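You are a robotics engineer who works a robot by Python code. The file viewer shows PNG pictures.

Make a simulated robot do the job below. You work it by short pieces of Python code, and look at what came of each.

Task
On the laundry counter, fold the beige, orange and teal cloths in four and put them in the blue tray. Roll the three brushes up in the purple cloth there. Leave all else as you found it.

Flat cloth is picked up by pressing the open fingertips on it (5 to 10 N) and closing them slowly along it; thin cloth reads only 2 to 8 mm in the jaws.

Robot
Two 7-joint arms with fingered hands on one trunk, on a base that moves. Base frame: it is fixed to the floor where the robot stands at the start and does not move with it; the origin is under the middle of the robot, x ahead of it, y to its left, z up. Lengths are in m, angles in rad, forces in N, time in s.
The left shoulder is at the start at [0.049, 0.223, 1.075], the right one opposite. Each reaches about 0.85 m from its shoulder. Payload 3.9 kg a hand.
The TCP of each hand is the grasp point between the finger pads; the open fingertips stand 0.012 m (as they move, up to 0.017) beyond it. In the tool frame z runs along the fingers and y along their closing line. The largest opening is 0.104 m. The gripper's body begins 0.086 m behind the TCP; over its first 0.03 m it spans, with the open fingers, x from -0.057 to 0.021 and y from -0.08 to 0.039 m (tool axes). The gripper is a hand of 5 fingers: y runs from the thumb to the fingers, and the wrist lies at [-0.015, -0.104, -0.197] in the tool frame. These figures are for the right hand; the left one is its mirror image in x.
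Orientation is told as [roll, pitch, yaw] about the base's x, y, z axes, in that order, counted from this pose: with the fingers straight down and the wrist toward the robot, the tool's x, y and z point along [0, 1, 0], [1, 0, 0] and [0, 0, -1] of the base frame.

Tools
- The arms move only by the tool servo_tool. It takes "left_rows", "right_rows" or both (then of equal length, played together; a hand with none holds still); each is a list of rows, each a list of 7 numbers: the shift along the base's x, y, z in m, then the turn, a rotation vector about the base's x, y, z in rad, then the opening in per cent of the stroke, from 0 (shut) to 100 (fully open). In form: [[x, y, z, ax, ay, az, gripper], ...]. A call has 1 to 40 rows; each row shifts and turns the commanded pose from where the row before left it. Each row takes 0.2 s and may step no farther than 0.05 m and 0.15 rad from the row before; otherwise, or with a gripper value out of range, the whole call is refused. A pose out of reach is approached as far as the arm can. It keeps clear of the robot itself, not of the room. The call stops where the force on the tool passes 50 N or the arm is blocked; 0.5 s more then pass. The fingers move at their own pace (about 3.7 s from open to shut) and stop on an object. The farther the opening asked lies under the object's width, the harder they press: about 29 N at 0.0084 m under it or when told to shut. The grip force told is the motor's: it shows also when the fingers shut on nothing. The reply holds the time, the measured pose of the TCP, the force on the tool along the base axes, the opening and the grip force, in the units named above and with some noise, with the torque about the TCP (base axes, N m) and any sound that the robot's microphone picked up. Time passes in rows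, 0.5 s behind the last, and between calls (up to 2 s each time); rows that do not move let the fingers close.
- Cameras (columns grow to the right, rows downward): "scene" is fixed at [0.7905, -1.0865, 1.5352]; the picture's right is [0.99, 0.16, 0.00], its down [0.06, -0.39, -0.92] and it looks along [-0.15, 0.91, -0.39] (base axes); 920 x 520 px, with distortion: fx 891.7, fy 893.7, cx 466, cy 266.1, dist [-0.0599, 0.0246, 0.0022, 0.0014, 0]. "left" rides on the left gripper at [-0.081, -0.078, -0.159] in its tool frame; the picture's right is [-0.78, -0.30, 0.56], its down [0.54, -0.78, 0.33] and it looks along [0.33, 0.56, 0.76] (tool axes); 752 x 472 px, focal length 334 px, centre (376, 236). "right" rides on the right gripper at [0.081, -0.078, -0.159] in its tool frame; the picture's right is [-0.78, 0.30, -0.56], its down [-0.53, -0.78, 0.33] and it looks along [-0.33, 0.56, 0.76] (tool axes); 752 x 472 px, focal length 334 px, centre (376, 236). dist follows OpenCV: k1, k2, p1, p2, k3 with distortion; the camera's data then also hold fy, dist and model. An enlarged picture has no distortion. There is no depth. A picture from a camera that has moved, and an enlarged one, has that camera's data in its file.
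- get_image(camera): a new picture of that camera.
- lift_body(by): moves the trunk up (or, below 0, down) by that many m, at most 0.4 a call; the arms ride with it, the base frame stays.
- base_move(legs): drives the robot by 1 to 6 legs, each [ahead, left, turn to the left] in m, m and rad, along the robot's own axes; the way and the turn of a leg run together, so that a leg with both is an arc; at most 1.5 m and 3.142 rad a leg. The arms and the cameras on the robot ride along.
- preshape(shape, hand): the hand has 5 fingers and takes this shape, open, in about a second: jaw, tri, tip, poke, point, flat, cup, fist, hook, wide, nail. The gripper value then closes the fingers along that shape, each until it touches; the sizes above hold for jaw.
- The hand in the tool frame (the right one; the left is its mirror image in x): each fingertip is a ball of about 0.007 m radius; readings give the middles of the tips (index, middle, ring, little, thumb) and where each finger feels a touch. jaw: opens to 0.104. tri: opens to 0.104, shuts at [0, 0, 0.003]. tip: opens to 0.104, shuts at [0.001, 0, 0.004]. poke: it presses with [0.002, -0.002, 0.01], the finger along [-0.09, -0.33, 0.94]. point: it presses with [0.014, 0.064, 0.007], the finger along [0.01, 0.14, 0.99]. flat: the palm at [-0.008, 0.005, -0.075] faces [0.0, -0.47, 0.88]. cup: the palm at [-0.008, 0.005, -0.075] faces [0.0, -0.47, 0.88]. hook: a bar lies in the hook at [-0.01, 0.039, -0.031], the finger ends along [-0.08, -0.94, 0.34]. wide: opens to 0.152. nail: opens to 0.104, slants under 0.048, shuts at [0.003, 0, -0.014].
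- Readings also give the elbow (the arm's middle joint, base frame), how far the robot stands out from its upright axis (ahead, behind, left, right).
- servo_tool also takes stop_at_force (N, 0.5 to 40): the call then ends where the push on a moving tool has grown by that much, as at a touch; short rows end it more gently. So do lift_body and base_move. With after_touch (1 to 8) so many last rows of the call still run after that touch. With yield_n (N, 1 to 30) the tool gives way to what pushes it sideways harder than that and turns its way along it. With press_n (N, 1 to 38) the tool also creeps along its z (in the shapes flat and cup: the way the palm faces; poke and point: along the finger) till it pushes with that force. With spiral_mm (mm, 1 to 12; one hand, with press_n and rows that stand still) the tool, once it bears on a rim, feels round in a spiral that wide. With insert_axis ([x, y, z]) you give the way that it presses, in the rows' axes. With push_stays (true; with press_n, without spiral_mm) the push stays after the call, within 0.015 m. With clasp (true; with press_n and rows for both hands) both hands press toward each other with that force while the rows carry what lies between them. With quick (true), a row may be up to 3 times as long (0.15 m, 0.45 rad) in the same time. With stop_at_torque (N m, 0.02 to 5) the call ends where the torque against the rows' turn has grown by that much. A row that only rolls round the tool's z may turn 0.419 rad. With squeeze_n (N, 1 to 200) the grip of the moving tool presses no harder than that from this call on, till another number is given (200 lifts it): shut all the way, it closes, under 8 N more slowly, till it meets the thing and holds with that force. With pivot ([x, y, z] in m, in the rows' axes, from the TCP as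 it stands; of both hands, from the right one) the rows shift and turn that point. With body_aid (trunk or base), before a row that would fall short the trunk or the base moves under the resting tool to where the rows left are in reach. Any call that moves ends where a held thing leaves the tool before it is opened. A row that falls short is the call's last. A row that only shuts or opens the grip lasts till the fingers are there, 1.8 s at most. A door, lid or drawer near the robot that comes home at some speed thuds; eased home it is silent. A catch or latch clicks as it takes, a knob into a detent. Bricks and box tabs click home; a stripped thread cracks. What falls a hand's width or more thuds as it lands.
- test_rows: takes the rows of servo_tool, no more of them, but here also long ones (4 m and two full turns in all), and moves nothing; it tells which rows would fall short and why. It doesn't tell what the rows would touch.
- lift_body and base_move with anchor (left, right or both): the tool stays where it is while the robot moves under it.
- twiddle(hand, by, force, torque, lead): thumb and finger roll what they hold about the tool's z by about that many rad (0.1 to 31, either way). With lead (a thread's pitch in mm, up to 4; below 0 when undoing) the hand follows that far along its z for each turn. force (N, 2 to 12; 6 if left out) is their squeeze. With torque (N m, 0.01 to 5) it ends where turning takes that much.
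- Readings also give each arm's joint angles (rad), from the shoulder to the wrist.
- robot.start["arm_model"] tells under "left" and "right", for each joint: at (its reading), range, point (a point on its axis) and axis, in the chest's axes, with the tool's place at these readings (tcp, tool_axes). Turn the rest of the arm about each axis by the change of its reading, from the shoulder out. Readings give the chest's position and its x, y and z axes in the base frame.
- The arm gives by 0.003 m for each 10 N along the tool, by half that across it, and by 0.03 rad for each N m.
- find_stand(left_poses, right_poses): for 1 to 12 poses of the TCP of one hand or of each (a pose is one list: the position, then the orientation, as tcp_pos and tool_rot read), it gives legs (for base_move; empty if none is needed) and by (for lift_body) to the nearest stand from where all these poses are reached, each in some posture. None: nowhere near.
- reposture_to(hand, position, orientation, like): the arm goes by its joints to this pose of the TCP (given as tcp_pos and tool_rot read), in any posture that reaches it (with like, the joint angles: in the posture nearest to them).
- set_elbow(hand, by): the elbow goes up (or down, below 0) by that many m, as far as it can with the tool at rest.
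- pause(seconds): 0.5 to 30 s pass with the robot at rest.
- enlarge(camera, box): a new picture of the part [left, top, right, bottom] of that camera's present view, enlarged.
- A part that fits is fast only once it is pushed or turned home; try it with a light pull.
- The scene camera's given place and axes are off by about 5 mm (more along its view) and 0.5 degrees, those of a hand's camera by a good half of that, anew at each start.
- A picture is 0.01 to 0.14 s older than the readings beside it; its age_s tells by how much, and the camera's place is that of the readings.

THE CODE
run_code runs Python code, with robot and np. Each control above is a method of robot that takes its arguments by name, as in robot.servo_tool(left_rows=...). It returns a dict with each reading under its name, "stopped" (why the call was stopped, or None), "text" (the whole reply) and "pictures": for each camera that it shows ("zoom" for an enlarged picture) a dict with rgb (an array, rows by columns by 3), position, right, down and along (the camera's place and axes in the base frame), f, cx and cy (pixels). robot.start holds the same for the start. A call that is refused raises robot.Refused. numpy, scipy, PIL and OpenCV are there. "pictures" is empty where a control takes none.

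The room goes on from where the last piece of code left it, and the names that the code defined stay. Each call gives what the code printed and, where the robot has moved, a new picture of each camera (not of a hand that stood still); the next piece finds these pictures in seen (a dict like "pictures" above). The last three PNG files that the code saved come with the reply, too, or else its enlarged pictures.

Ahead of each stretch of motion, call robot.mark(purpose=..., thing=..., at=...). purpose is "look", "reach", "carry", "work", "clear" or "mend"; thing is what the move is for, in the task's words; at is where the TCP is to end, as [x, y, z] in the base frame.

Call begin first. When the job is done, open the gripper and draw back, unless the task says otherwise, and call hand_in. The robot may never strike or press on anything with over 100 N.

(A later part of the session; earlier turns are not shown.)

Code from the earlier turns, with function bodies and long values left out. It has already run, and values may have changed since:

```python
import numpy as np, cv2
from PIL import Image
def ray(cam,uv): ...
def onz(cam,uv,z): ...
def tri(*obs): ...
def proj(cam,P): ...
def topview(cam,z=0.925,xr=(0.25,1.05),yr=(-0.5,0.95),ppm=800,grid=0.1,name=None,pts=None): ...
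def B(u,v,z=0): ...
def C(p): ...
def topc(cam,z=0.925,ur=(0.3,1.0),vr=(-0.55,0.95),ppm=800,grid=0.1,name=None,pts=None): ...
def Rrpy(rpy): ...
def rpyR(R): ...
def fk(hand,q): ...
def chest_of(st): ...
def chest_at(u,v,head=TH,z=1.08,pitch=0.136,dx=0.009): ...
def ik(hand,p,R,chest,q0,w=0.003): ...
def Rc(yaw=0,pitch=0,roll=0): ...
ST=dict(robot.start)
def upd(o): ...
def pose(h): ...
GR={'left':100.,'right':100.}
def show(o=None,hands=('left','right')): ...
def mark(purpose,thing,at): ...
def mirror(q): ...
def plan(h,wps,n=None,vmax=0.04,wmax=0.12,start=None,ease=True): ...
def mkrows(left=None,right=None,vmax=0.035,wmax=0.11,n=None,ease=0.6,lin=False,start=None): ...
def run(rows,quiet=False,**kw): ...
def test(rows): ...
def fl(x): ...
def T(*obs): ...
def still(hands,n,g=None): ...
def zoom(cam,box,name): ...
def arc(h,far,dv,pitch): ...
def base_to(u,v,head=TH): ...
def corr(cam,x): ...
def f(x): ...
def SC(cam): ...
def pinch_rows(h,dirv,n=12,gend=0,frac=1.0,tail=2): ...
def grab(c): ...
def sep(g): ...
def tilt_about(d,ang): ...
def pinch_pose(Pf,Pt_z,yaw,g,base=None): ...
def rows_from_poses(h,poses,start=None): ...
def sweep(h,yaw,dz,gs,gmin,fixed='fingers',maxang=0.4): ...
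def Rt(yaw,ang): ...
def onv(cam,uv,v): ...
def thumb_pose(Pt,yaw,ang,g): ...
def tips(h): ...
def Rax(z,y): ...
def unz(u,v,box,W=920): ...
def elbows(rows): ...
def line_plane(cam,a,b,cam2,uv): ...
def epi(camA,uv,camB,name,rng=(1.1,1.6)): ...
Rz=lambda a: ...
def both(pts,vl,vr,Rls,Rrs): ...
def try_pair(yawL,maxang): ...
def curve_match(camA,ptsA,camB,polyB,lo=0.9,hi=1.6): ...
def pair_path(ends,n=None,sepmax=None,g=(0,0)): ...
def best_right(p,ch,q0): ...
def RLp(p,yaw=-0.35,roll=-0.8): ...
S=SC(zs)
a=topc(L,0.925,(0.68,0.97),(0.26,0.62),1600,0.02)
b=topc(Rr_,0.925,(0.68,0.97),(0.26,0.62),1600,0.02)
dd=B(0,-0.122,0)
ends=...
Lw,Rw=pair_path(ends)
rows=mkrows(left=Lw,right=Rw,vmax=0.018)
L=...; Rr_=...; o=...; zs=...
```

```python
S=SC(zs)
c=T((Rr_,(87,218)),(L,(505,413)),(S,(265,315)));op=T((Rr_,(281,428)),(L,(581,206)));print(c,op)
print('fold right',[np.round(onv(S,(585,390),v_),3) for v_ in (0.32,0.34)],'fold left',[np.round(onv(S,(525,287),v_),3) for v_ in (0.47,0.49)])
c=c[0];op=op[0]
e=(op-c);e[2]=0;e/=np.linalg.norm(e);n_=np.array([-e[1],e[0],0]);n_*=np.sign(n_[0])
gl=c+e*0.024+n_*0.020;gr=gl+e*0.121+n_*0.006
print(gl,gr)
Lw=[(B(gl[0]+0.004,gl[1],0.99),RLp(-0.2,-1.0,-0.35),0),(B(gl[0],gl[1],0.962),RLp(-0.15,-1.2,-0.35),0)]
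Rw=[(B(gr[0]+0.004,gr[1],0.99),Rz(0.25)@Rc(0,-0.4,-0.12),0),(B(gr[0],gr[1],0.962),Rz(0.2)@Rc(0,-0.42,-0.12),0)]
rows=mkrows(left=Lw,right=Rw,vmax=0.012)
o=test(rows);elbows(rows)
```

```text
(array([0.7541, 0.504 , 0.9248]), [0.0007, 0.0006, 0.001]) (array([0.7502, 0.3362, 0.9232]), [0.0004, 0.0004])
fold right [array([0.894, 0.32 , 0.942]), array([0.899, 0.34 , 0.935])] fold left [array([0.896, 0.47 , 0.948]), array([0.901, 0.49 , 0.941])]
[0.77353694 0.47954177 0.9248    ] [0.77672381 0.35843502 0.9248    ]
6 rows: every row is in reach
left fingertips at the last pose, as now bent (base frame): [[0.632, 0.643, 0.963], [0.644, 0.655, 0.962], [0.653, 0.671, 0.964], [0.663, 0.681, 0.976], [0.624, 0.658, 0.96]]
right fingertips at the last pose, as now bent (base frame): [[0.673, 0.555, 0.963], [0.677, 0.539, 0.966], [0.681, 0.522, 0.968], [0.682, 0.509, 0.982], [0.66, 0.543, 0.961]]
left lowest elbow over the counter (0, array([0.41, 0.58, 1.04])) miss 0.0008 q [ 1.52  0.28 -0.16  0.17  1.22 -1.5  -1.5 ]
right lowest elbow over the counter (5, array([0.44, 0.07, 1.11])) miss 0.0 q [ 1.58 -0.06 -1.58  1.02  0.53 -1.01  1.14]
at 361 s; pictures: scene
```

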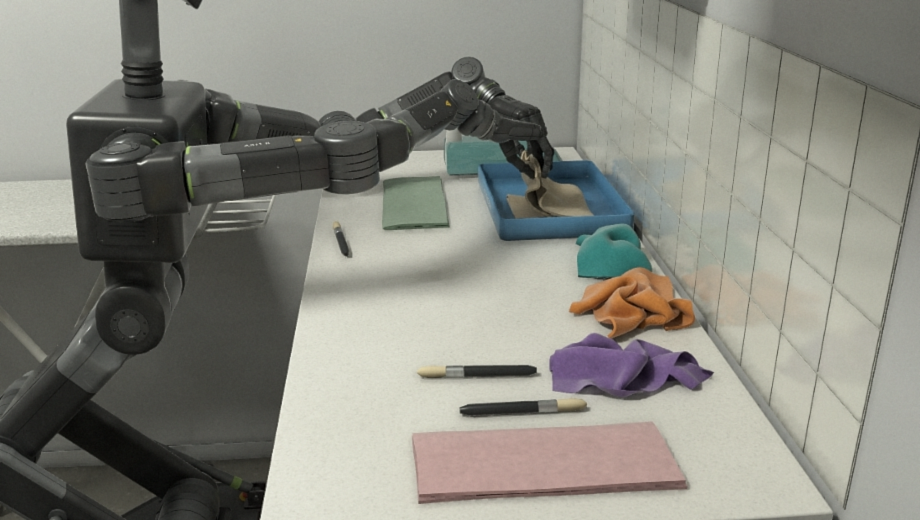

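```python
Lw=[(B(gl[0]+0.002,gl[1],0.992),RLp(-0.24,-0.95,-0.33),0),(B(gl[0]-0.004,gl[1],0.966),RLp(-0.25,-1.1,-0.3),0)]
Rw=[(B(gr[0]+0.002,gr[1],0.992),Rz(0.25)@Rc(0,-0.4,-0.12),0),(B(gr[0]-0.004,gr[1],0.966),Rz(0.2)@Rc(0,-0.42,-0.12),0)]
rows=mkrows(left=Lw,right=Rw,vmax=0.012)
o=test(rows);elbows(rows)
if 'every row' in o['text']:
    mark('work','beige cloth',B(gl[0],gl[1],0.966))
    o=run(rows)
    sc=grab('scene');L=grab('left');Rr_=grab('right');zs=zoom('scene',[470,130,630,250],'z.png')
```

```text
6 rows: every row is in reach
left fingertips at the last pose, as now bent (base frame): [[0.629, 0.643, 0.966], [0.64, 0.656, 0.966], [0.648, 0.673, 0.97], [0.656, 0.683, 0.983], [0.62, 0.657, 0.964]]
right fingertips at the last pose, as now bent (base frame): [[0.67, 0.554, 0.967], [0.673, 0.538, 0.97], [0.677, 0.521, 0.972], [0.678, 0.508, 0.986], [0.656, 0.542, 0.965]]
left lowest elbow over the counter (4, array([0.41, 0.58, 1.03])) miss 0.0 q [ 1.24  0.34 -0.15  0.76  1.22 -1.47 -1.2 ]
right lowest elbow over the counter (5, array([0.44, 0.07, 1.12])) miss 0.0 q [ 1.59 -0.05 -1.58  1.05  0.53 -1.03  1.14]
t 362.8 stopped: None []
left uvz [0.7694 0.4795 0.9663] rpy [ 0.09 -0.37 -1.15] F [-0.8 -1.9  1.7] w 0.0038 g 20.0 elb [0.41 0.58 1.03] q [ 1.24  0.34 -0.14  0.75  1.22 -1.47 -1.2 ]
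right uvz [0.7724 0.359  0.9662] rpy [-0.13 -0.42  0.25] F [-1.2  1.9 -0.6] w 0.007 g 20.0 elb [0.44 0.06 1.12] q [ 1.6  -0.05 -1.6   1.05  0.53 -1.02  1.16]
  >> left joints allow a turn about the tool's z of: [0.175, -2.967] | right joints allow a turn about the tool's z of: [0.698, -1.222]
at 363 s; pictures: scene, right, left, z.png
```

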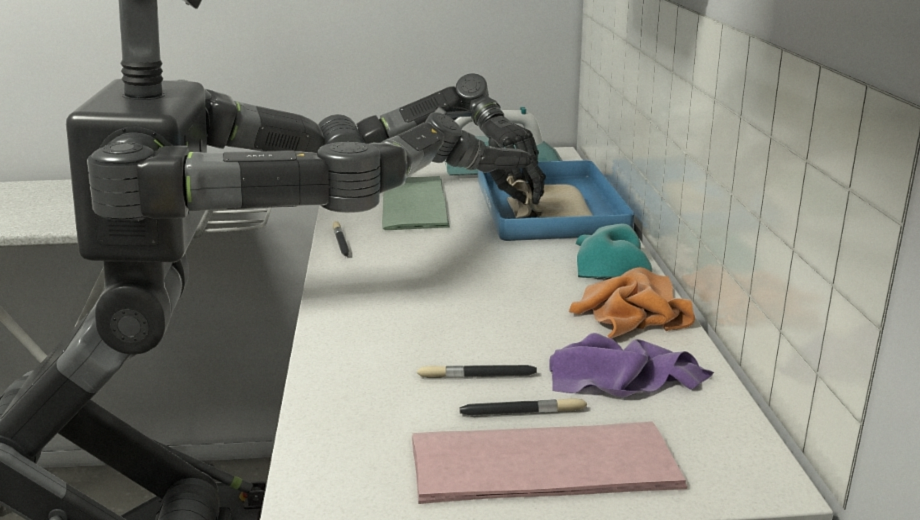

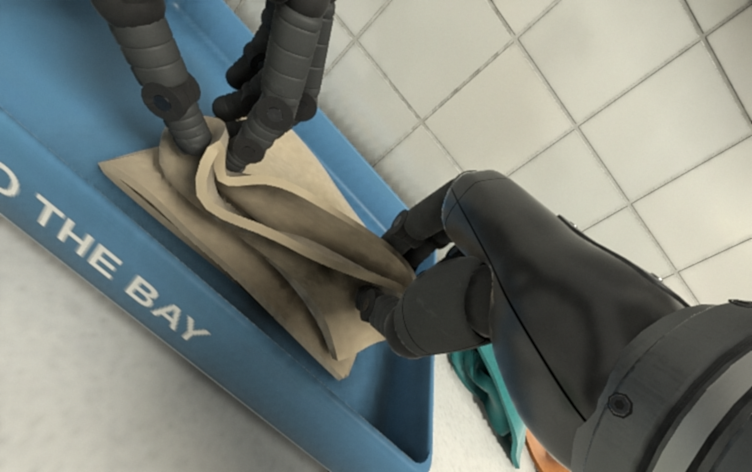

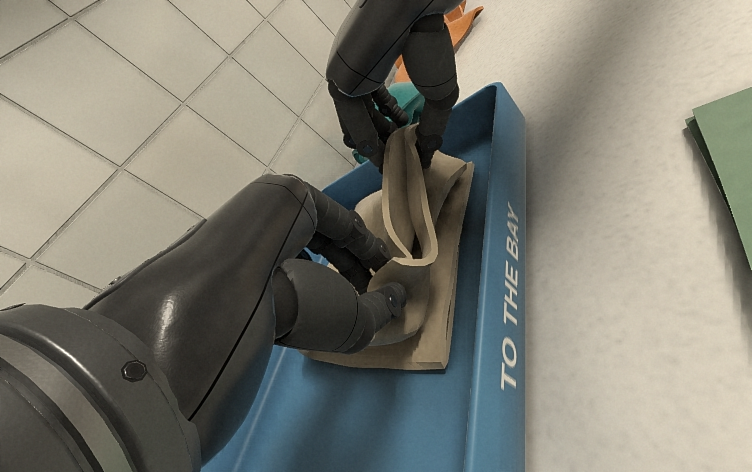

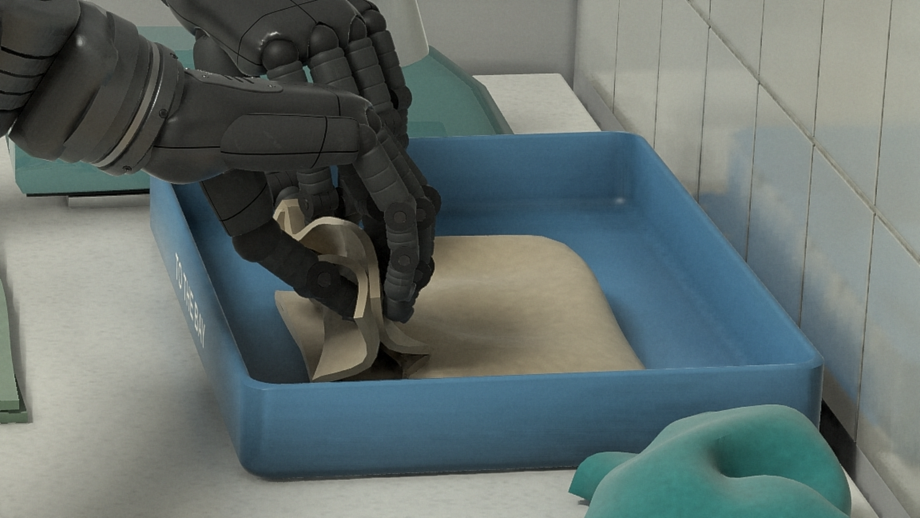

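```python
dd=B(0,-0.1215,0);v0=0.417
ends=[(B(0.80,v0,1.04),dd,RLp(-0.45,-0.7,-0.38),Rz(0.28)@Rc(0,-0.5,-0.18)),
      (B(0.855,0.412,1.145),dd,RLp(-0.85,-0.3,-0.5),Rz(0.27)@Rc(0,-0.85,-0.28)),
      (B(0.89,0.41,1.10),dd,RLp(-1.03,-0.2,-0.38),Rz(0.31)@Rc(0,-1.02,-0.26)),
      (B(0.897,0.41,1.05),dd,RLp(-1.02,-0.2,-0.34),Rz(0.33)@Rc(0,-0.98,-0.25)),
      (B(0.868,0.412,1.018),dd,RLp(-0.82,-0.38,-0.34),Rz(0.32)@Rc(0,-0.75,-0.2)),
      (B(0.828,0.415,0.992),dd,RLp(-0.55,-0.7,-0.32),Rz(0.28)@Rc(0,-0.58,-0.15)),
      (B(0.792,0.418,0.972),B(0.002,-0.1215,0),RLp(-0.35,-1.0,-0.3),Rz(0.22)@Rc(0,-0.48,-0.12))]
Lw,Rw=pair_path(ends)
rows=mkrows(left=Lw,right=Rw,vmax=0.018)
o=test(rows);elbows(rows)
if 'every row' in o['text']:
    mark('mend','beige cloth',B(0.792,0.418,0.972))
    o=run(rows)
    sc=grab('scene');L=grab('left');Rr_=grab('right');zs=zoom('scene',[470,130,630,250],'z.png')
```

```text
30 rows: every row is in reach
left fingertips at the last pose, as now bent (base frame): [[0.652, 0.648, 0.973], [0.661, 0.663, 0.974], [0.667, 0.68, 0.978], [0.673, 0.691, 0.991], [0.641, 0.661, 0.969]]
right fingertips at the last pose, as now bent (base frame): [[0.689, 0.557, 0.974], [0.694, 0.542, 0.977], [0.697, 0.524, 0.978], [0.699, 0.511, 0.992], [0.677, 0.544, 0.971]]
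left lowest elbow over the counter (20, array([0.4 , 0.53, 0.98])) miss 0.0 q [ 1.21  0.32 -0.11  0.78  1.2  -1.36 -1.19]
right lowest elbow over the counter (18, array([0.43, 0.11, 1.09])) miss 0.0001 q [ 1.57 -0.05 -1.56  0.98  0.46 -0.94  1.13]
t 369.4 stopped: None []
left uvz [0.7904 0.4781 0.9716] rpy [ 0.15 -0.44 -1.09] F [-0.5 -2.3  2. ] w 0.004 g 20.3 elb [0.41 0.58 1.02] q [ 1.21  0.33 -0.12  0.79  1.21 -1.35 -1.19]
right uvz [0.7931 0.3564 0.9722] rpy [-0.13 -0.47  0.28] F [-0.3  2.5 -0.8] w 0.007 g 20.1 elb [0.44 0.07 1.11] q [ 1.57 -0.05 -1.55  0.98  0.46 -0.94  1.12]
  >> left joints allow a turn about the tool's z of: [0.175, -2.967] | right joints allow a turn about the tool's z of: [0.698, -0.698]
at 369 s; pictures: scene, right, left, z.png
```

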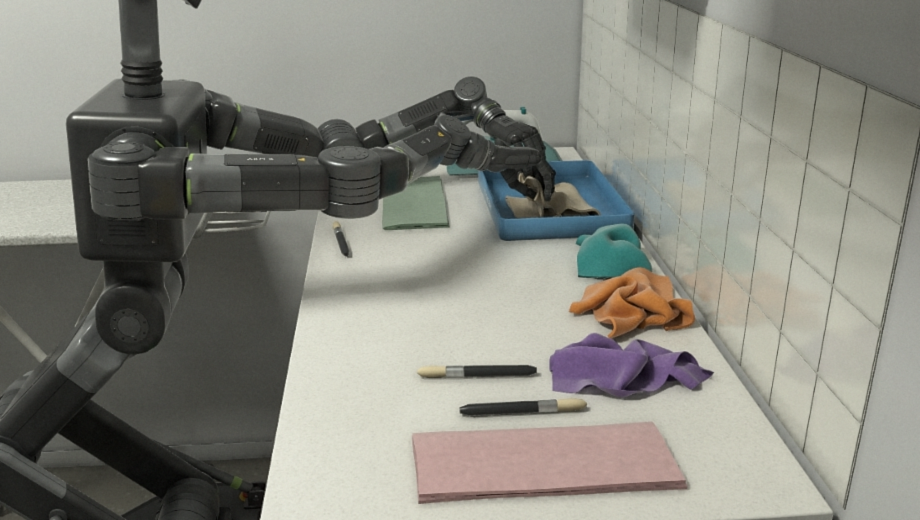

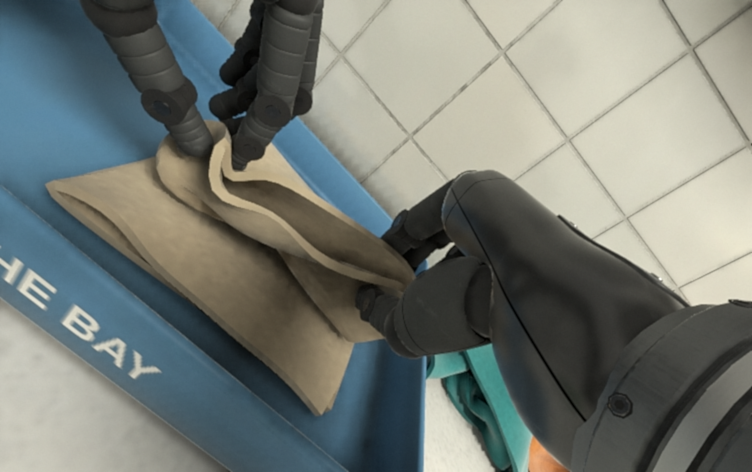

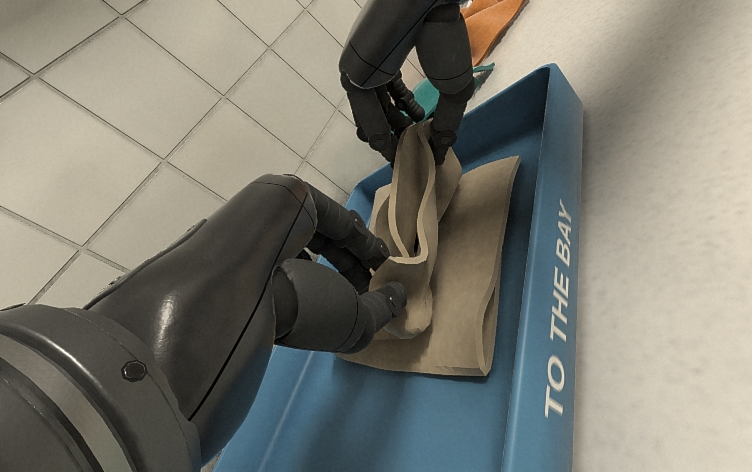

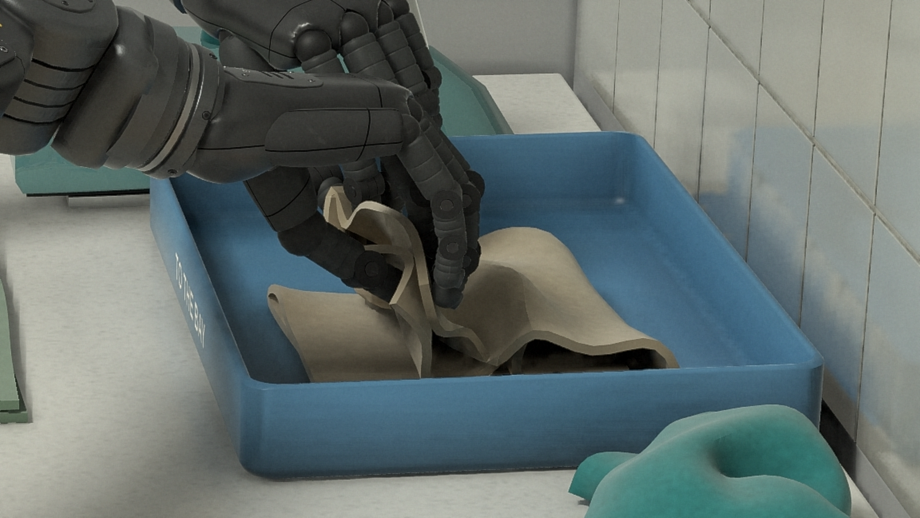

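```python
Lw=[(B(0.755,0.483,0.968),RLp(-0.28,-1.1,-0.3),0)]
Rw=[(B(0.757,0.361,0.970),Rz(0.2)@Rc(0,-0.4,-0.12),0)]
rows=mkrows(left=Lw,right=Rw,vmax=0.01)
mark('work','beige cloth',B(0.756,0.42,0.969))
o=run(rows)
sc=grab('scene');L=grab('left');Rr_=grab('right');zs=zoom('scene',[470,130,630,250],'z.png')
```

```text
t 370.9 stopped: None []
left uvz [0.7559 0.4831 0.9685] rpy [ 0.13 -0.39 -1.17] F [-0.3 -2.   1.6] w 0.004 g 19.9 elb [0.4  0.59 1.01] q [ 1.16  0.37 -0.13  0.91  1.24 -1.48 -1.16]
right uvz [0.7574 0.3602 0.9696] rpy [-0.13 -0.4   0.25] F [ 0.1  2.3 -0.9] w 0.007 g 19.3 elb [0.44 0.06 1.11] q [ 1.57 -0.03 -1.52  1.11  0.51 -1.09  1.12]
  >> left joints allow a turn about the tool's z of: [0.349, -3.316] | right joints allow a turn about the tool's z of: [0.873, -1.396]
at 371 s; pictures: scene, right, left, z.png
```

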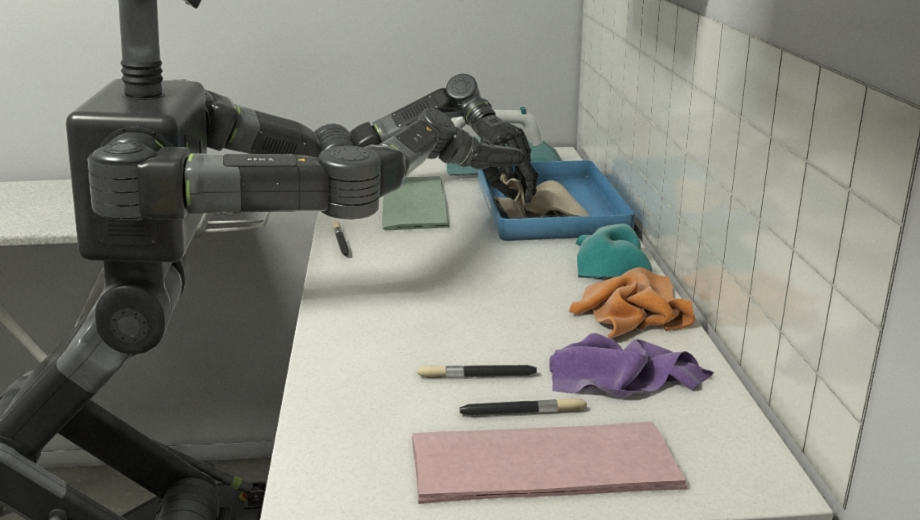

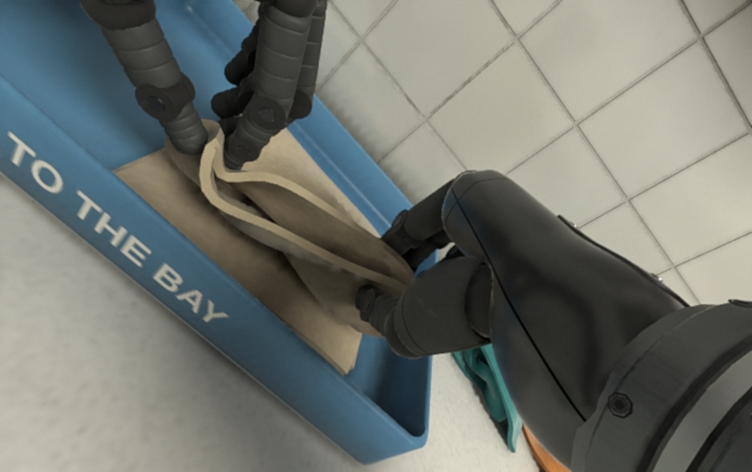

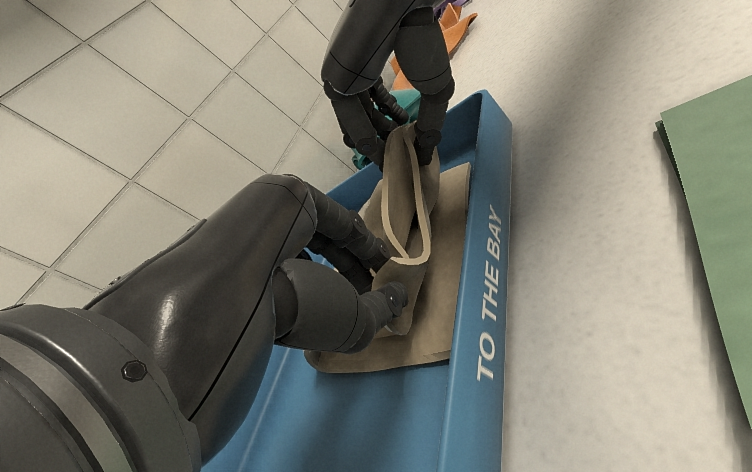

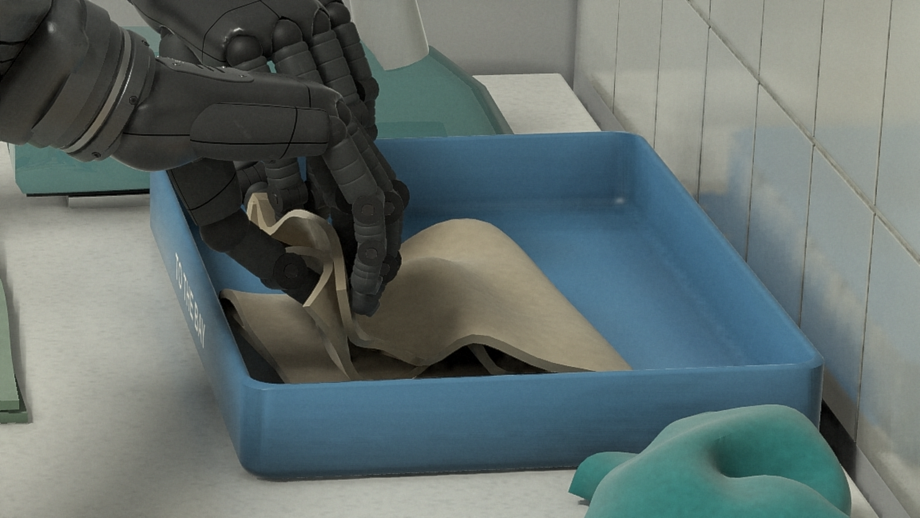

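```python
dd=B(0,-0.1212,0)
ends=[(B(0.785,0.417,1.05),dd,RLp(-0.45,-0.7,-0.38),Rz(0.28)@Rc(0,-0.48,-0.18)),
      (B(0.822,0.412,1.152),dd,RLp(-0.7,-0.32,-0.52),Rz(0.27)@Rc(0,-0.7,-0.26)),
      (B(0.872,0.41,1.105),dd,RLp(-0.95,-0.22,-0.42),Rz(0.3)@Rc(0,-0.95,-0.26)),
      (B(0.897,0.41,1.075),dd,RLp(-1.03,-0.2,-0.35),Rz(0.33)@Rc(0,-1.0,-0.25)),
      (B(0.893,0.41,1.052),dd,RLp(-1.0,-0.22,-0.34),Rz(0.33)@Rc(0,-0.96,-0.25)),
      (B(0.855,0.413,1.042),dd,RLp(-0.72,-0.4,-0.36),Rz(0.32)@Rc(0,-0.68,-0.2)),
      (B(0.812,0.416,1.018),dd,RLp(-0.45,-0.7,-0.34),Rz(0.28)@Rc(0,-0.48,-0.15))]
Lw,Rw=pair_path(ends)
rows=mkrows(left=Lw,right=Rw,vmax=0.018)
o=test(rows);elbows(rows)
if 'every row' in o['text']:
    mark('mend','beige cloth',B(0.812,0.416,1.018))
    o=run(rows)
    sc=grab('scene');L=grab('left');Rr_=grab('right');zs=zoom('scene',[470,130,630,250],'z.png')
```

```text
28 rows: every row is in reach
left fingertips at the last pose, as now bent (base frame): [[0.676, 0.654, 1.021], [0.681, 0.671, 1.021], [0.683, 0.689, 1.022], [0.685, 0.703, 1.034], [0.662, 0.662, 1.015]]
right fingertips at the last pose, as now bent (base frame): [[0.707, 0.562, 1.02], [0.712, 0.547, 1.023], [0.716, 0.53, 1.025], [0.718, 0.517, 1.039], [0.694, 0.549, 1.017]]
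left lowest elbow over the counter (19, array([0.41, 0.52, 0.98])) miss 0.0 q [ 1.17  0.31 -0.07  0.95  1.1  -1.21 -0.88]
right lowest elbow over the counter (19, array([0.44, 0.1 , 1.09])) miss 0.0001 q [ 1.62 -0.07 -1.47  0.88  0.57 -0.88  0.91]
t 376.9 stopped: None []
left uvz [0.8119 0.4774 1.0177] rpy [ 0.06 -0.55 -0.8 ] F [-1.  -1.3  1.4] w 0.004 g 19.4 elb [0.4  0.58 1.01] q [ 1.18  0.35 -0.16  0.95  1.18 -1.17 -0.86]
right uvz [0.8113 0.3564 1.0187] rpy [-0.17 -0.47  0.36] F [-0.2  1.4 -0.8] w 0.0068 g 19.6 elb [0.44 0.07 1.14] q [ 1.64 -0.08 -1.5   0.88  0.59 -0.87  0.92]
  >> left joints allow a turn about the tool's z of: [0.349, -2.618] | right joints allow a turn about the tool's z of: [0.698, -0.524]
at 377 s; pictures: scene, right, left, z.png
```

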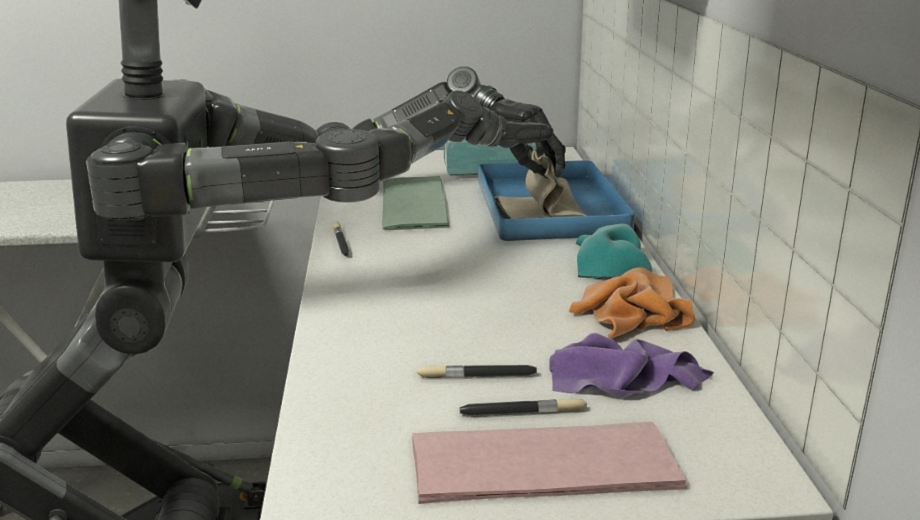

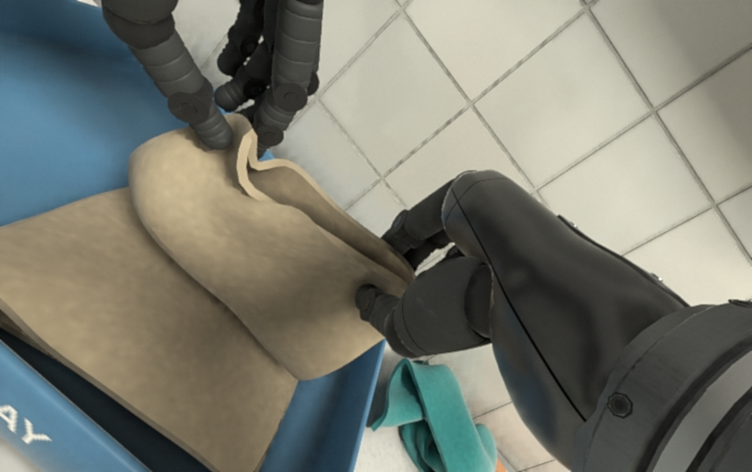

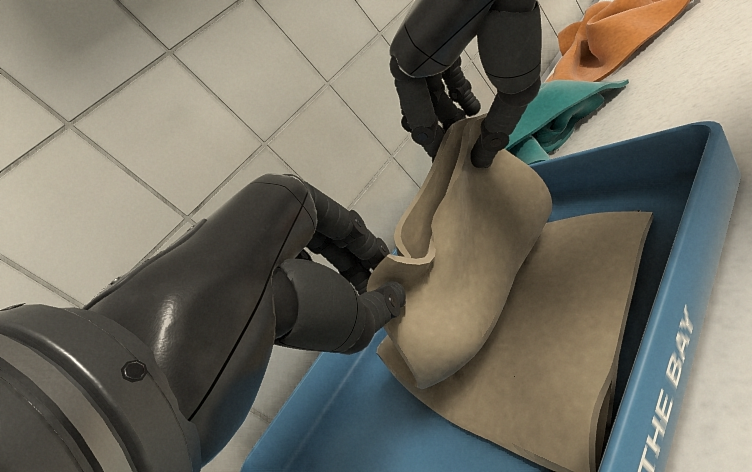

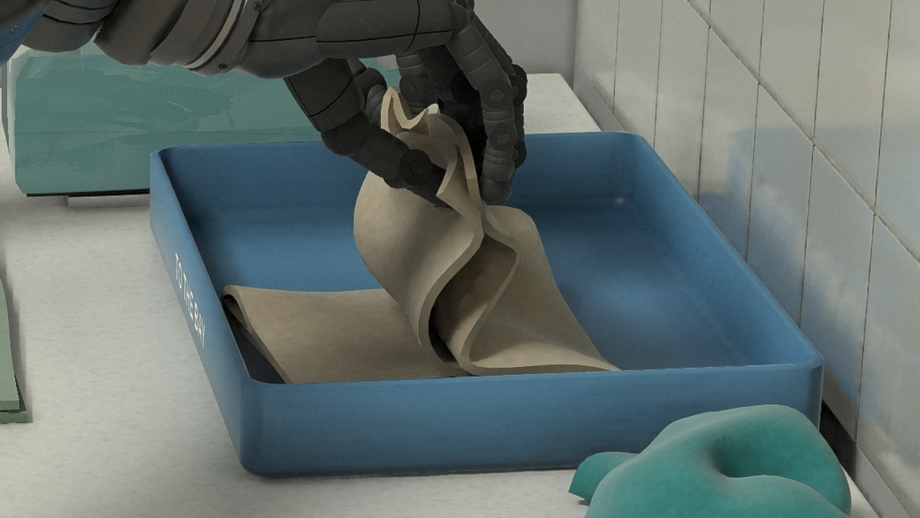

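```python
ends=[(B(0.775,0.42,1.003),dd,RLp(-0.33,-0.92,-0.32),Rz(0.24)@Rc(0,-0.42,-0.13)),
      (B(0.748,0.422,0.982),dd,RLp(-0.3,-1.05,-0.3),Rz(0.2)@Rc(0,-0.42,-0.12))]
Lw,Rw=pair_path(ends)
rows=mkrows(left=Lw,right=Rw,vmax=0.014)
mark('work','beige cloth',B(0.748,0.422,0.982))
o=run(rows)
zs=zoom('scene',[470,130,630,250],'z0.png')
pl,Rl=pose('left');pr,Rr0=pose('right')
mark('clear','beige cloth',B(0.70,0.42,1.07))
Lw=[(pl+B(-0.003,0.004,0.006),Rl,28),(pl+B(-0.02,0.02,0.04),Rl,40),(B(0.69,0.53,1.08),RLp(-0.2,-0.7,-0.2),45)]
Rw=[(pr+B(0.0,0,0.008),Rr0,28),(pr+B(-0.022,0,0.04),Rr0,40),(B(0.69,0.30,1.08),Rz(0.25)@Rc(0,-0.2,0),45)]
r0={'left_rows':[[0,0,0.001,0,0,0,22]]*3,'right_rows':[[*fl(B(0.001,0,0.002)),0,0,0,22]]*3}
GR['left']=GR['right']=22
r1=mkrows(left=Lw,right=Rw,vmax=0.018)
o=run({k:r0[k]+r1[k] for k in r0})
sc=grab('scene');L=grab('left');Rr_=grab('right');zs=zoom('scene',[470,130,630,250],'z.png')
```

```text
t 379.0 stopped: None []
left uvz [0.7478 0.482  0.9823] rpy [ 0.13 -0.4  -1.12] F [ 0.1 -2.4  1.5] w 0.0038 g 20.6 elb [0.38 0.6  1.  ] q [ 1.12  0.42 -0.18  1.04  1.3  -1.43 -1.04]
right uvz [0.7484 0.3608 0.982 ] rpy [-0.14 -0.42  0.26] F [ 0.   1.6 -0.5] w 0.007 g 19.7 elb [0.44 0.05 1.12] q [ 1.6  -0.02 -1.54  1.18  0.51 -1.13  1.16]
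  >> left joints allow a turn about the tool's z of: [0.524, -3.316] | right joints allow a turn about the tool's z of: [0.873, -1.396]
t 381.9 stopped: None []
left uvz [0.6901 0.5306 1.0824] rpy [-0.03 -0.28 -0.72] F [-0.2 -0.3  0.1] w 0.0454 g 0.0 elb [0.37 0.65 1.03] q [ 1.18  0.57 -0.18  1.38  1.17 -1.61 -0.39]
right uvz [0.6926 0.3001 1.0861] rpy [ 0.   -0.2   0.25] F [-0.5  0.4  0. ] w 0.0456 g 0.1 elb [ 0.44 -0.02  1.17] q [ 1.74  0.19 -1.31  1.39  0.94 -1.35  0.94]
  >> left joints allow a turn about the tool's z of: [1.222, -3.142] | right joints allow a turn about the tool's z of: [1.396, -1.571]
at 382 s; pictures: scene, right, left, z0.png, z.png
```

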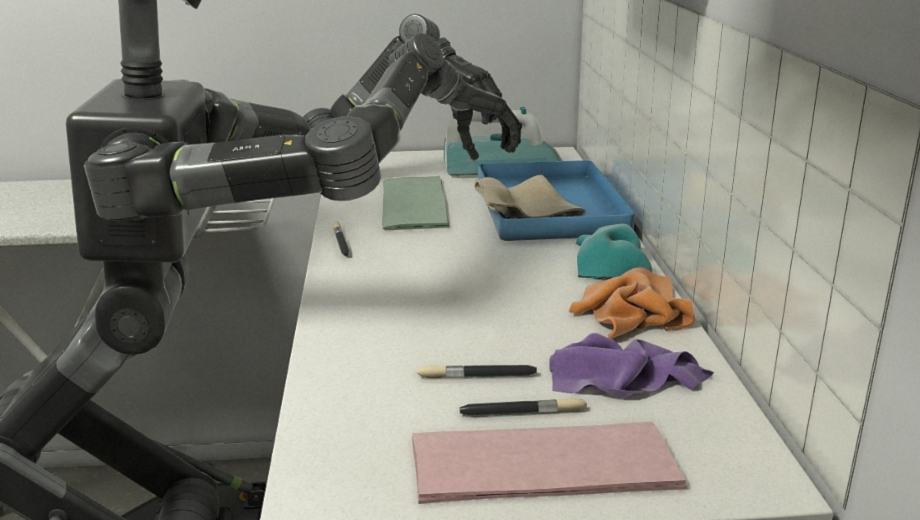

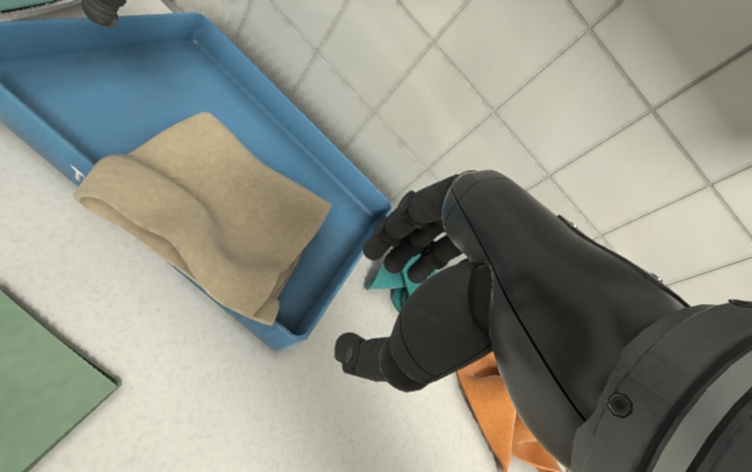

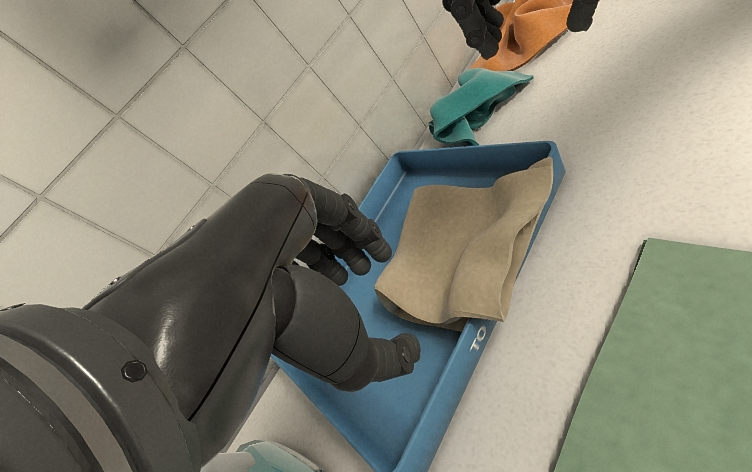

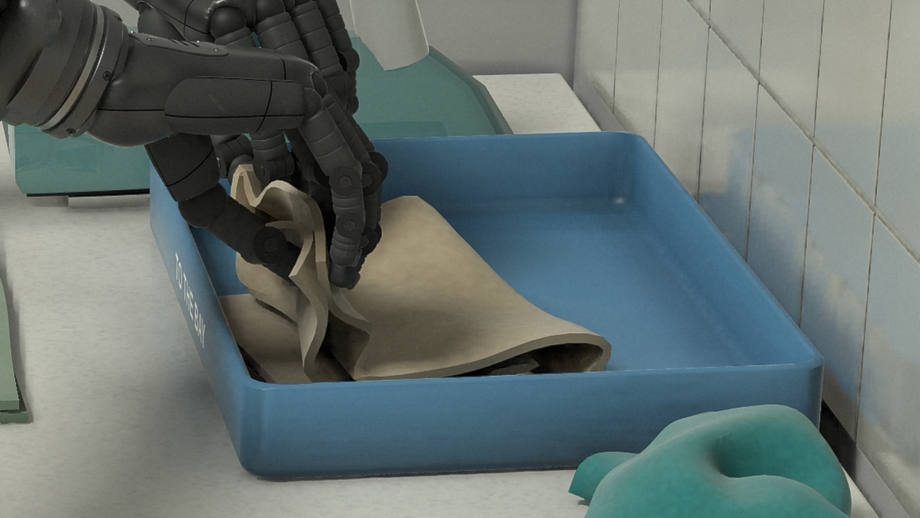

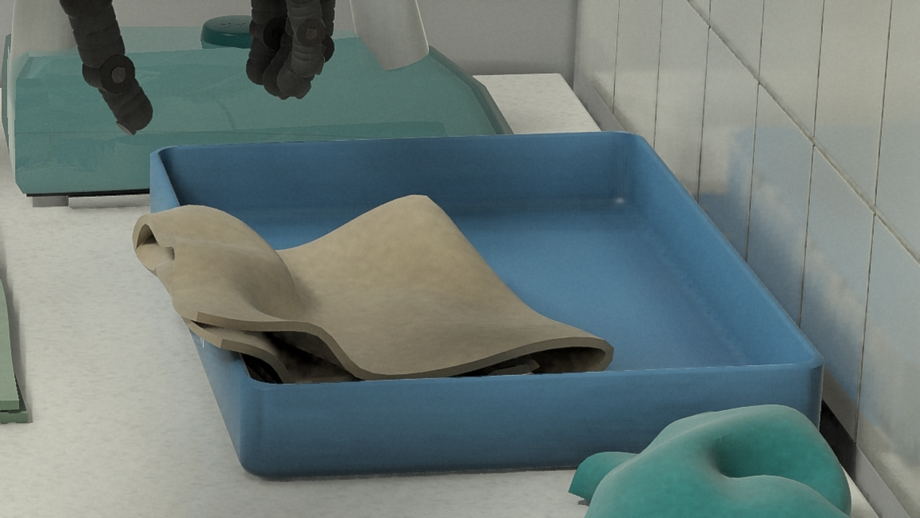

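```python
S=SC(zs)
print('left loop apex',T((S,(417,195)),(Rr_,(206,112)),(L,(378,290))))
print('right loop',T((S,(611,347)),(Rr_,(331,205)),(L,(416,186))))
print('top closed corner',T((S,(134,222)),(Rr_,(76,196)),(L,(504,320))))
print('top open corner',T((S,(197,313)),(Rr_,(272,325)),(L,(551,158))))
zl=zoom('left',[350,130,590,350],'zl.png');zr=zoom('right',[60,95,350,345],'zr.png')
```

```text
left loop apex (array([0.8245, 0.5077, 0.9667]), [0.0019, 0.0043, 0.0025])
right loop (array([0.8837, 0.3516, 0.9443]), [0.0028, 0.0045, 0.0039])
top closed corner (array([0.6833, 0.4877, 0.9617]), [0.0014, 0.0011, 0.0022])
top open corner (array([0.6971, 0.3256, 0.9737]), [0.0042, 0.0044, 0.004])
at 382 s; pictures: zl.png, zr.png
```

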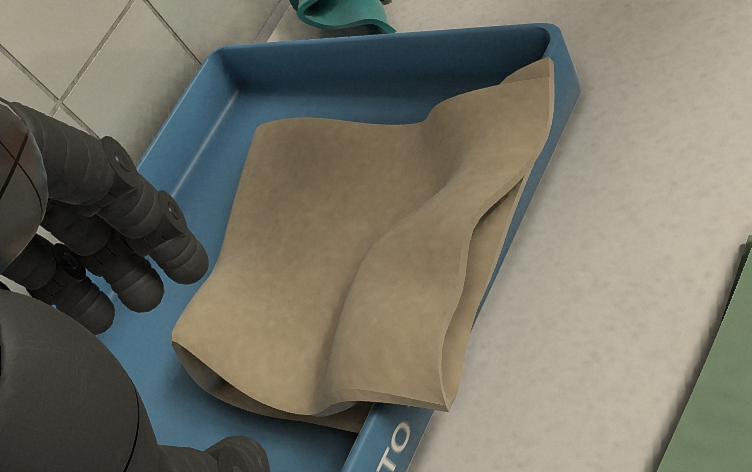

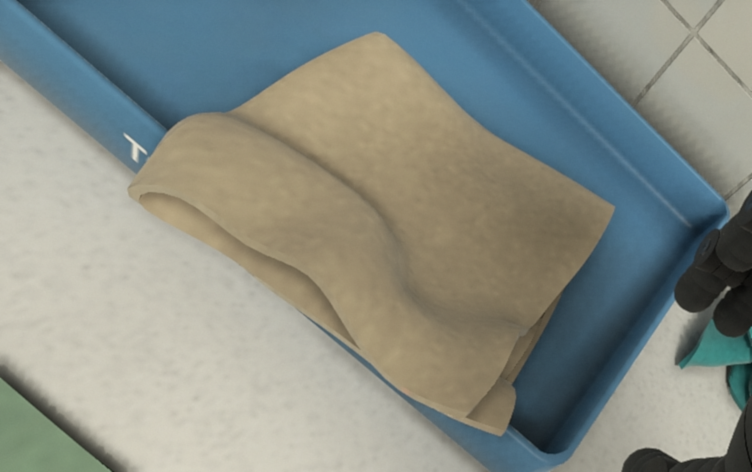

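```python
RLs=Rc(-0.05,-0.55,-0.3);RRs=Rc(0.1,-0.55,0.3)
def at_thumb(P,R,g): return (P-R@np.array([0,-sep(g)/2,0.0028]),R,g)
vl,vr=0.466,0.348
Lw=[at_thumb(B(0.645,vl+0.02,1.0),RLs,55),at_thumb(B(0.66,vl,0.948),RLs,55),at_thumb(B(0.690,vl,0.946),RLs,55)]
Rw=[at_thumb(B(0.655,vr-0.015,1.0),RRs,55),at_thumb(B(0.672,vr,0.953),RRs,55),at_thumb(B(0.692,vr,0.951),RRs,55)]
rows=mkrows(left=Lw,right=Rw,vmax=0.02)
o=test(rows);elbows(rows)
```

```text
14 rows: every row is in reach
left fingertips at the last pose, as now bent (base frame): [[0.605, 0.64, 0.98], [0.601, 0.656, 0.976], [0.596, 0.672, 0.974], [0.588, 0.689, 0.982], [0.554, 0.626, 0.948]]
right fingertips at the last pose, as now bent (base frame): [[0.636, 0.528, 0.986], [0.642, 0.513, 0.982], [0.646, 0.496, 0.981], [0.646, 0.477, 0.988], [0.587, 0.513, 0.953]]
left lowest elbow over the counter (11, array([0.28, 0.58, 0.87])) miss 0.0 q [ 0.62  0.31 -0.11  1.82  0.34 -1.1   0.38]
right lowest elbow over the counter (11, array([ 0.44, -0.01,  1.06])) miss 0.0 q [ 1.42  0.15 -1.47  1.49  0.17 -1.19  1.64]
at 382 s; pictures: scene
```

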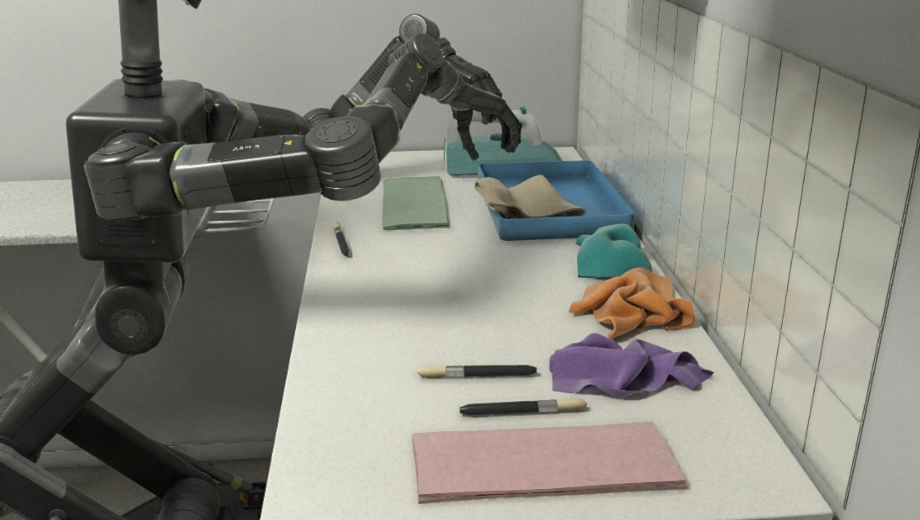

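```python
pT=B(0.68,0.50,1.06);RT=Rc(-0.2,-0.45,-0.28)
q,e,el=ik('left',pT,RT,chest_of(ST),[1.9,0.7,-1.7,1.6,0.9,-1.2,1.3]);print(np.round(q,2),e,C(el))
q0=np.array(ST['left_joint angles']);cp,cR=chest_of(ST)
for s in np.linspace(0,1,6):
    a,b,pts=fk('left',q0+(q-q0)*s);print(np.round(C(cR@a+cp),3),np.round(C(cR@pts[3]+cp),2))
```

```text
[ 1.85  1.13 -1.68  1.89  0.91 -0.67  1.07] 5.601248109635791e-05 [0.27173337 0.76428534 1.16359104]
[0.69  0.531 1.083] [0.37 0.65 1.03]
[0.707 0.515 1.121] [0.37 0.68 1.07]
[0.716 0.502 1.136] [0.36 0.7  1.1 ]
[0.717 0.495 1.129] [0.33 0.72 1.13]
[0.705 0.495 1.102] [0.3  0.74 1.15]
[0.68 0.5  1.06] [0.27 0.76 1.16]
at 382 s; pictures: none, as the robot has not moved
```

```python
mark('mend','beige cloth',B(0.72,0.466,0.965))
o=upd(robot.reposture_to(hand='left',position=fl(pT),orientation=fl(rpyR(RT)),like=fl(q)));show(o,['left'])
Lw=[at_thumb(B(0.645,vl+0.008,0.99),RLs,55),at_thumb(B(0.66,vl,0.948),RLs,55),at_thumb(B(0.690,vl,0.946),RLs,55)]
Rw=[at_thumb(B(0.655,vr-0.015,1.0),RRs,55),at_thumb(B(0.672,vr,0.953),RRs,55),at_thumb(B(0.692,vr,0.951),RRs,55)]
rows=mkrows(left=Lw,right=Rw,vmax=0.02)
o=test(rows);elbows(rows)
```

```text
t 384.9 stopped: None []
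left uvz [0.6796 0.5    1.0595] rpy [-0.22 -0.48 -0.08] F [-0.5  0.   0.3] w 0.0456 g 0.1 elb [0.27 0.76 1.16] q [ 1.79  1.14 -1.6   1.89  0.92 -0.69  1.04]
10 rows: every row is in reach
left fingertips at the last pose, as now bent (base frame): [[0.605, 0.64, 0.981], [0.601, 0.656, 0.976], [0.596, 0.672, 0.974], [0.588, 0.689, 0.982], [0.554, 0.627, 0.949]]
right fingertips at the last pose, as now bent (base frame): [[0.636, 0.528, 0.986], [0.642, 0.513, 0.982], [0.645, 0.497, 0.981], [0.646, 0.478, 0.988], [0.586, 0.513, 0.953]]
left lowest elbow over the counter (8, array([0.31, 0.74, 1.1 ])) miss 0.0 q [ 1.48  0.98 -1.55  1.82  0.3  -0.73  1.6 ]
right lowest elbow over the counter (7, array([ 0.44, -0.01,  1.07])) miss 0.0 q [ 1.43  0.16 -1.48  1.49  0.17 -1.18  1.64]
at 385 s; pictures: scene, left
```

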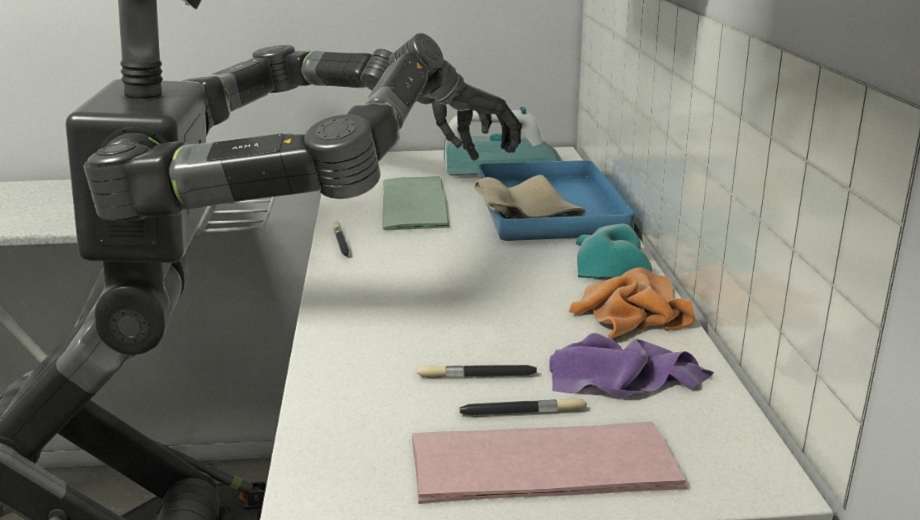

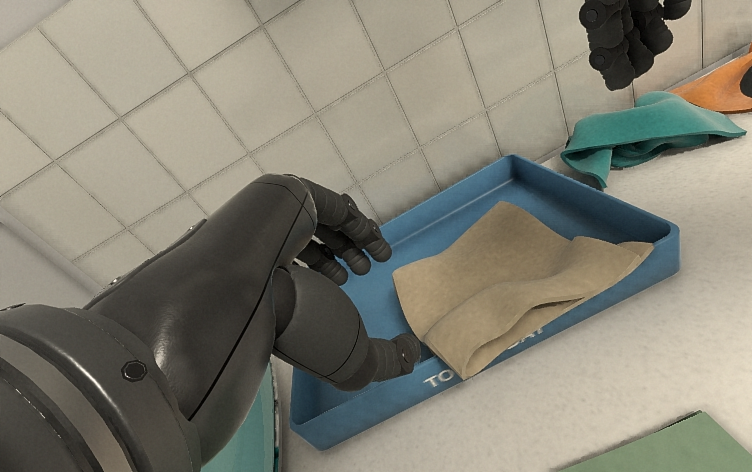

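```python
RLs=Rc(-0.05,-0.65,-0.3);RRs=Rc(0.1,-0.65,0.3);g=70
Lw=[at_thumb(B(0.64,vl+0.008,0.99),RLs,65),at_thumb(B(0.66,vl,0.947),RLs,g),at_thumb(B(0.690,vl,0.945),RLs,g)]
Rw=[at_thumb(B(0.65,vr-0.015,1.0),RRs,65),at_thumb(B(0.672,vr,0.952),RRs,g),at_thumb(B(0.692,vr,0.95),RRs,g)]
rows=mkrows(left=Lw,right=Rw,vmax=0.02)
o=test(rows);elbows(rows)
if 'every row' in o['text']:
    mark('reach','beige cloth',Lw[-1][0])
    o=run(rows);print(tips('left'),tips('right'))
    sc=grab('scene');L=grab('left');Rr_=grab('right');zs=zoom('scene',[440,140,580,245],'z.png')
```

```text
11 rows: every row is in reach
left fingertips at the last pose, as now bent (base frame): [[0.607, 0.643, 0.99], [0.603, 0.659, 0.985], [0.598, 0.676, 0.983], [0.589, 0.692, 0.991], [0.56, 0.629, 0.953]]
right fingertips at the last pose, as now bent (base frame): [[0.639, 0.527, 0.995], [0.645, 0.511, 0.991], [0.648, 0.495, 0.99], [0.648, 0.476, 0.996], [0.592, 0.514, 0.957]]
left lowest elbow over the counter (10, array([0.31, 0.74, 1.09])) miss 0.0 q [ 1.42  0.98 -1.52  1.84  0.11 -0.76  1.72]
right lowest elbow over the counter (8, array([ 0.44, -0.  ,  1.06])) miss 0.0 q [ 1.43  0.15 -1.51  1.5   0.05 -1.21  1.72]
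t 387.5 stopped: None []
left uvz [0.7223 0.4725 0.9732] rpy [-0.33 -0.63  0.16] F [-0.7  0.4  0.5] w 0.0742 g 0.0 elb [0.31 0.74 1.09] q [ 1.43  0.98 -1.54  1.84  0.11 -0.76  1.73]
right uvz [0.7245 0.3438 0.978 ] rpy [ 0.3  -0.65 -0.1 ] F [-0.3  0.3  0.2] w 0.0728 g 0.2 elb [ 0.43 -0.    1.07] q [ 1.44  0.15 -1.53  1.5   0.05 -1.21  1.74]
  >> left joints allow a turn about the tool's z of: [5.76, -2.443] | right joints allow a turn about the tool's z of: [1.92, -2.967]
[[0.7592 0.471  0.9977]
 [0.7593 0.4877 0.9931]
 [0.7595 0.5042 0.9915]
 [0.7513 0.5212 0.9965]
 [0.6891 0.4669 0.9442]] [[0.7604 0.3467 1.0019]
 [0.7616 0.3307 0.9982]
 [0.7616 0.3127 0.9981]
 [0.7558 0.2958 1.0052]
 [0.6916 0.348  0.9493]]
at 387 s; pictures: scene, right, left, z.png
```

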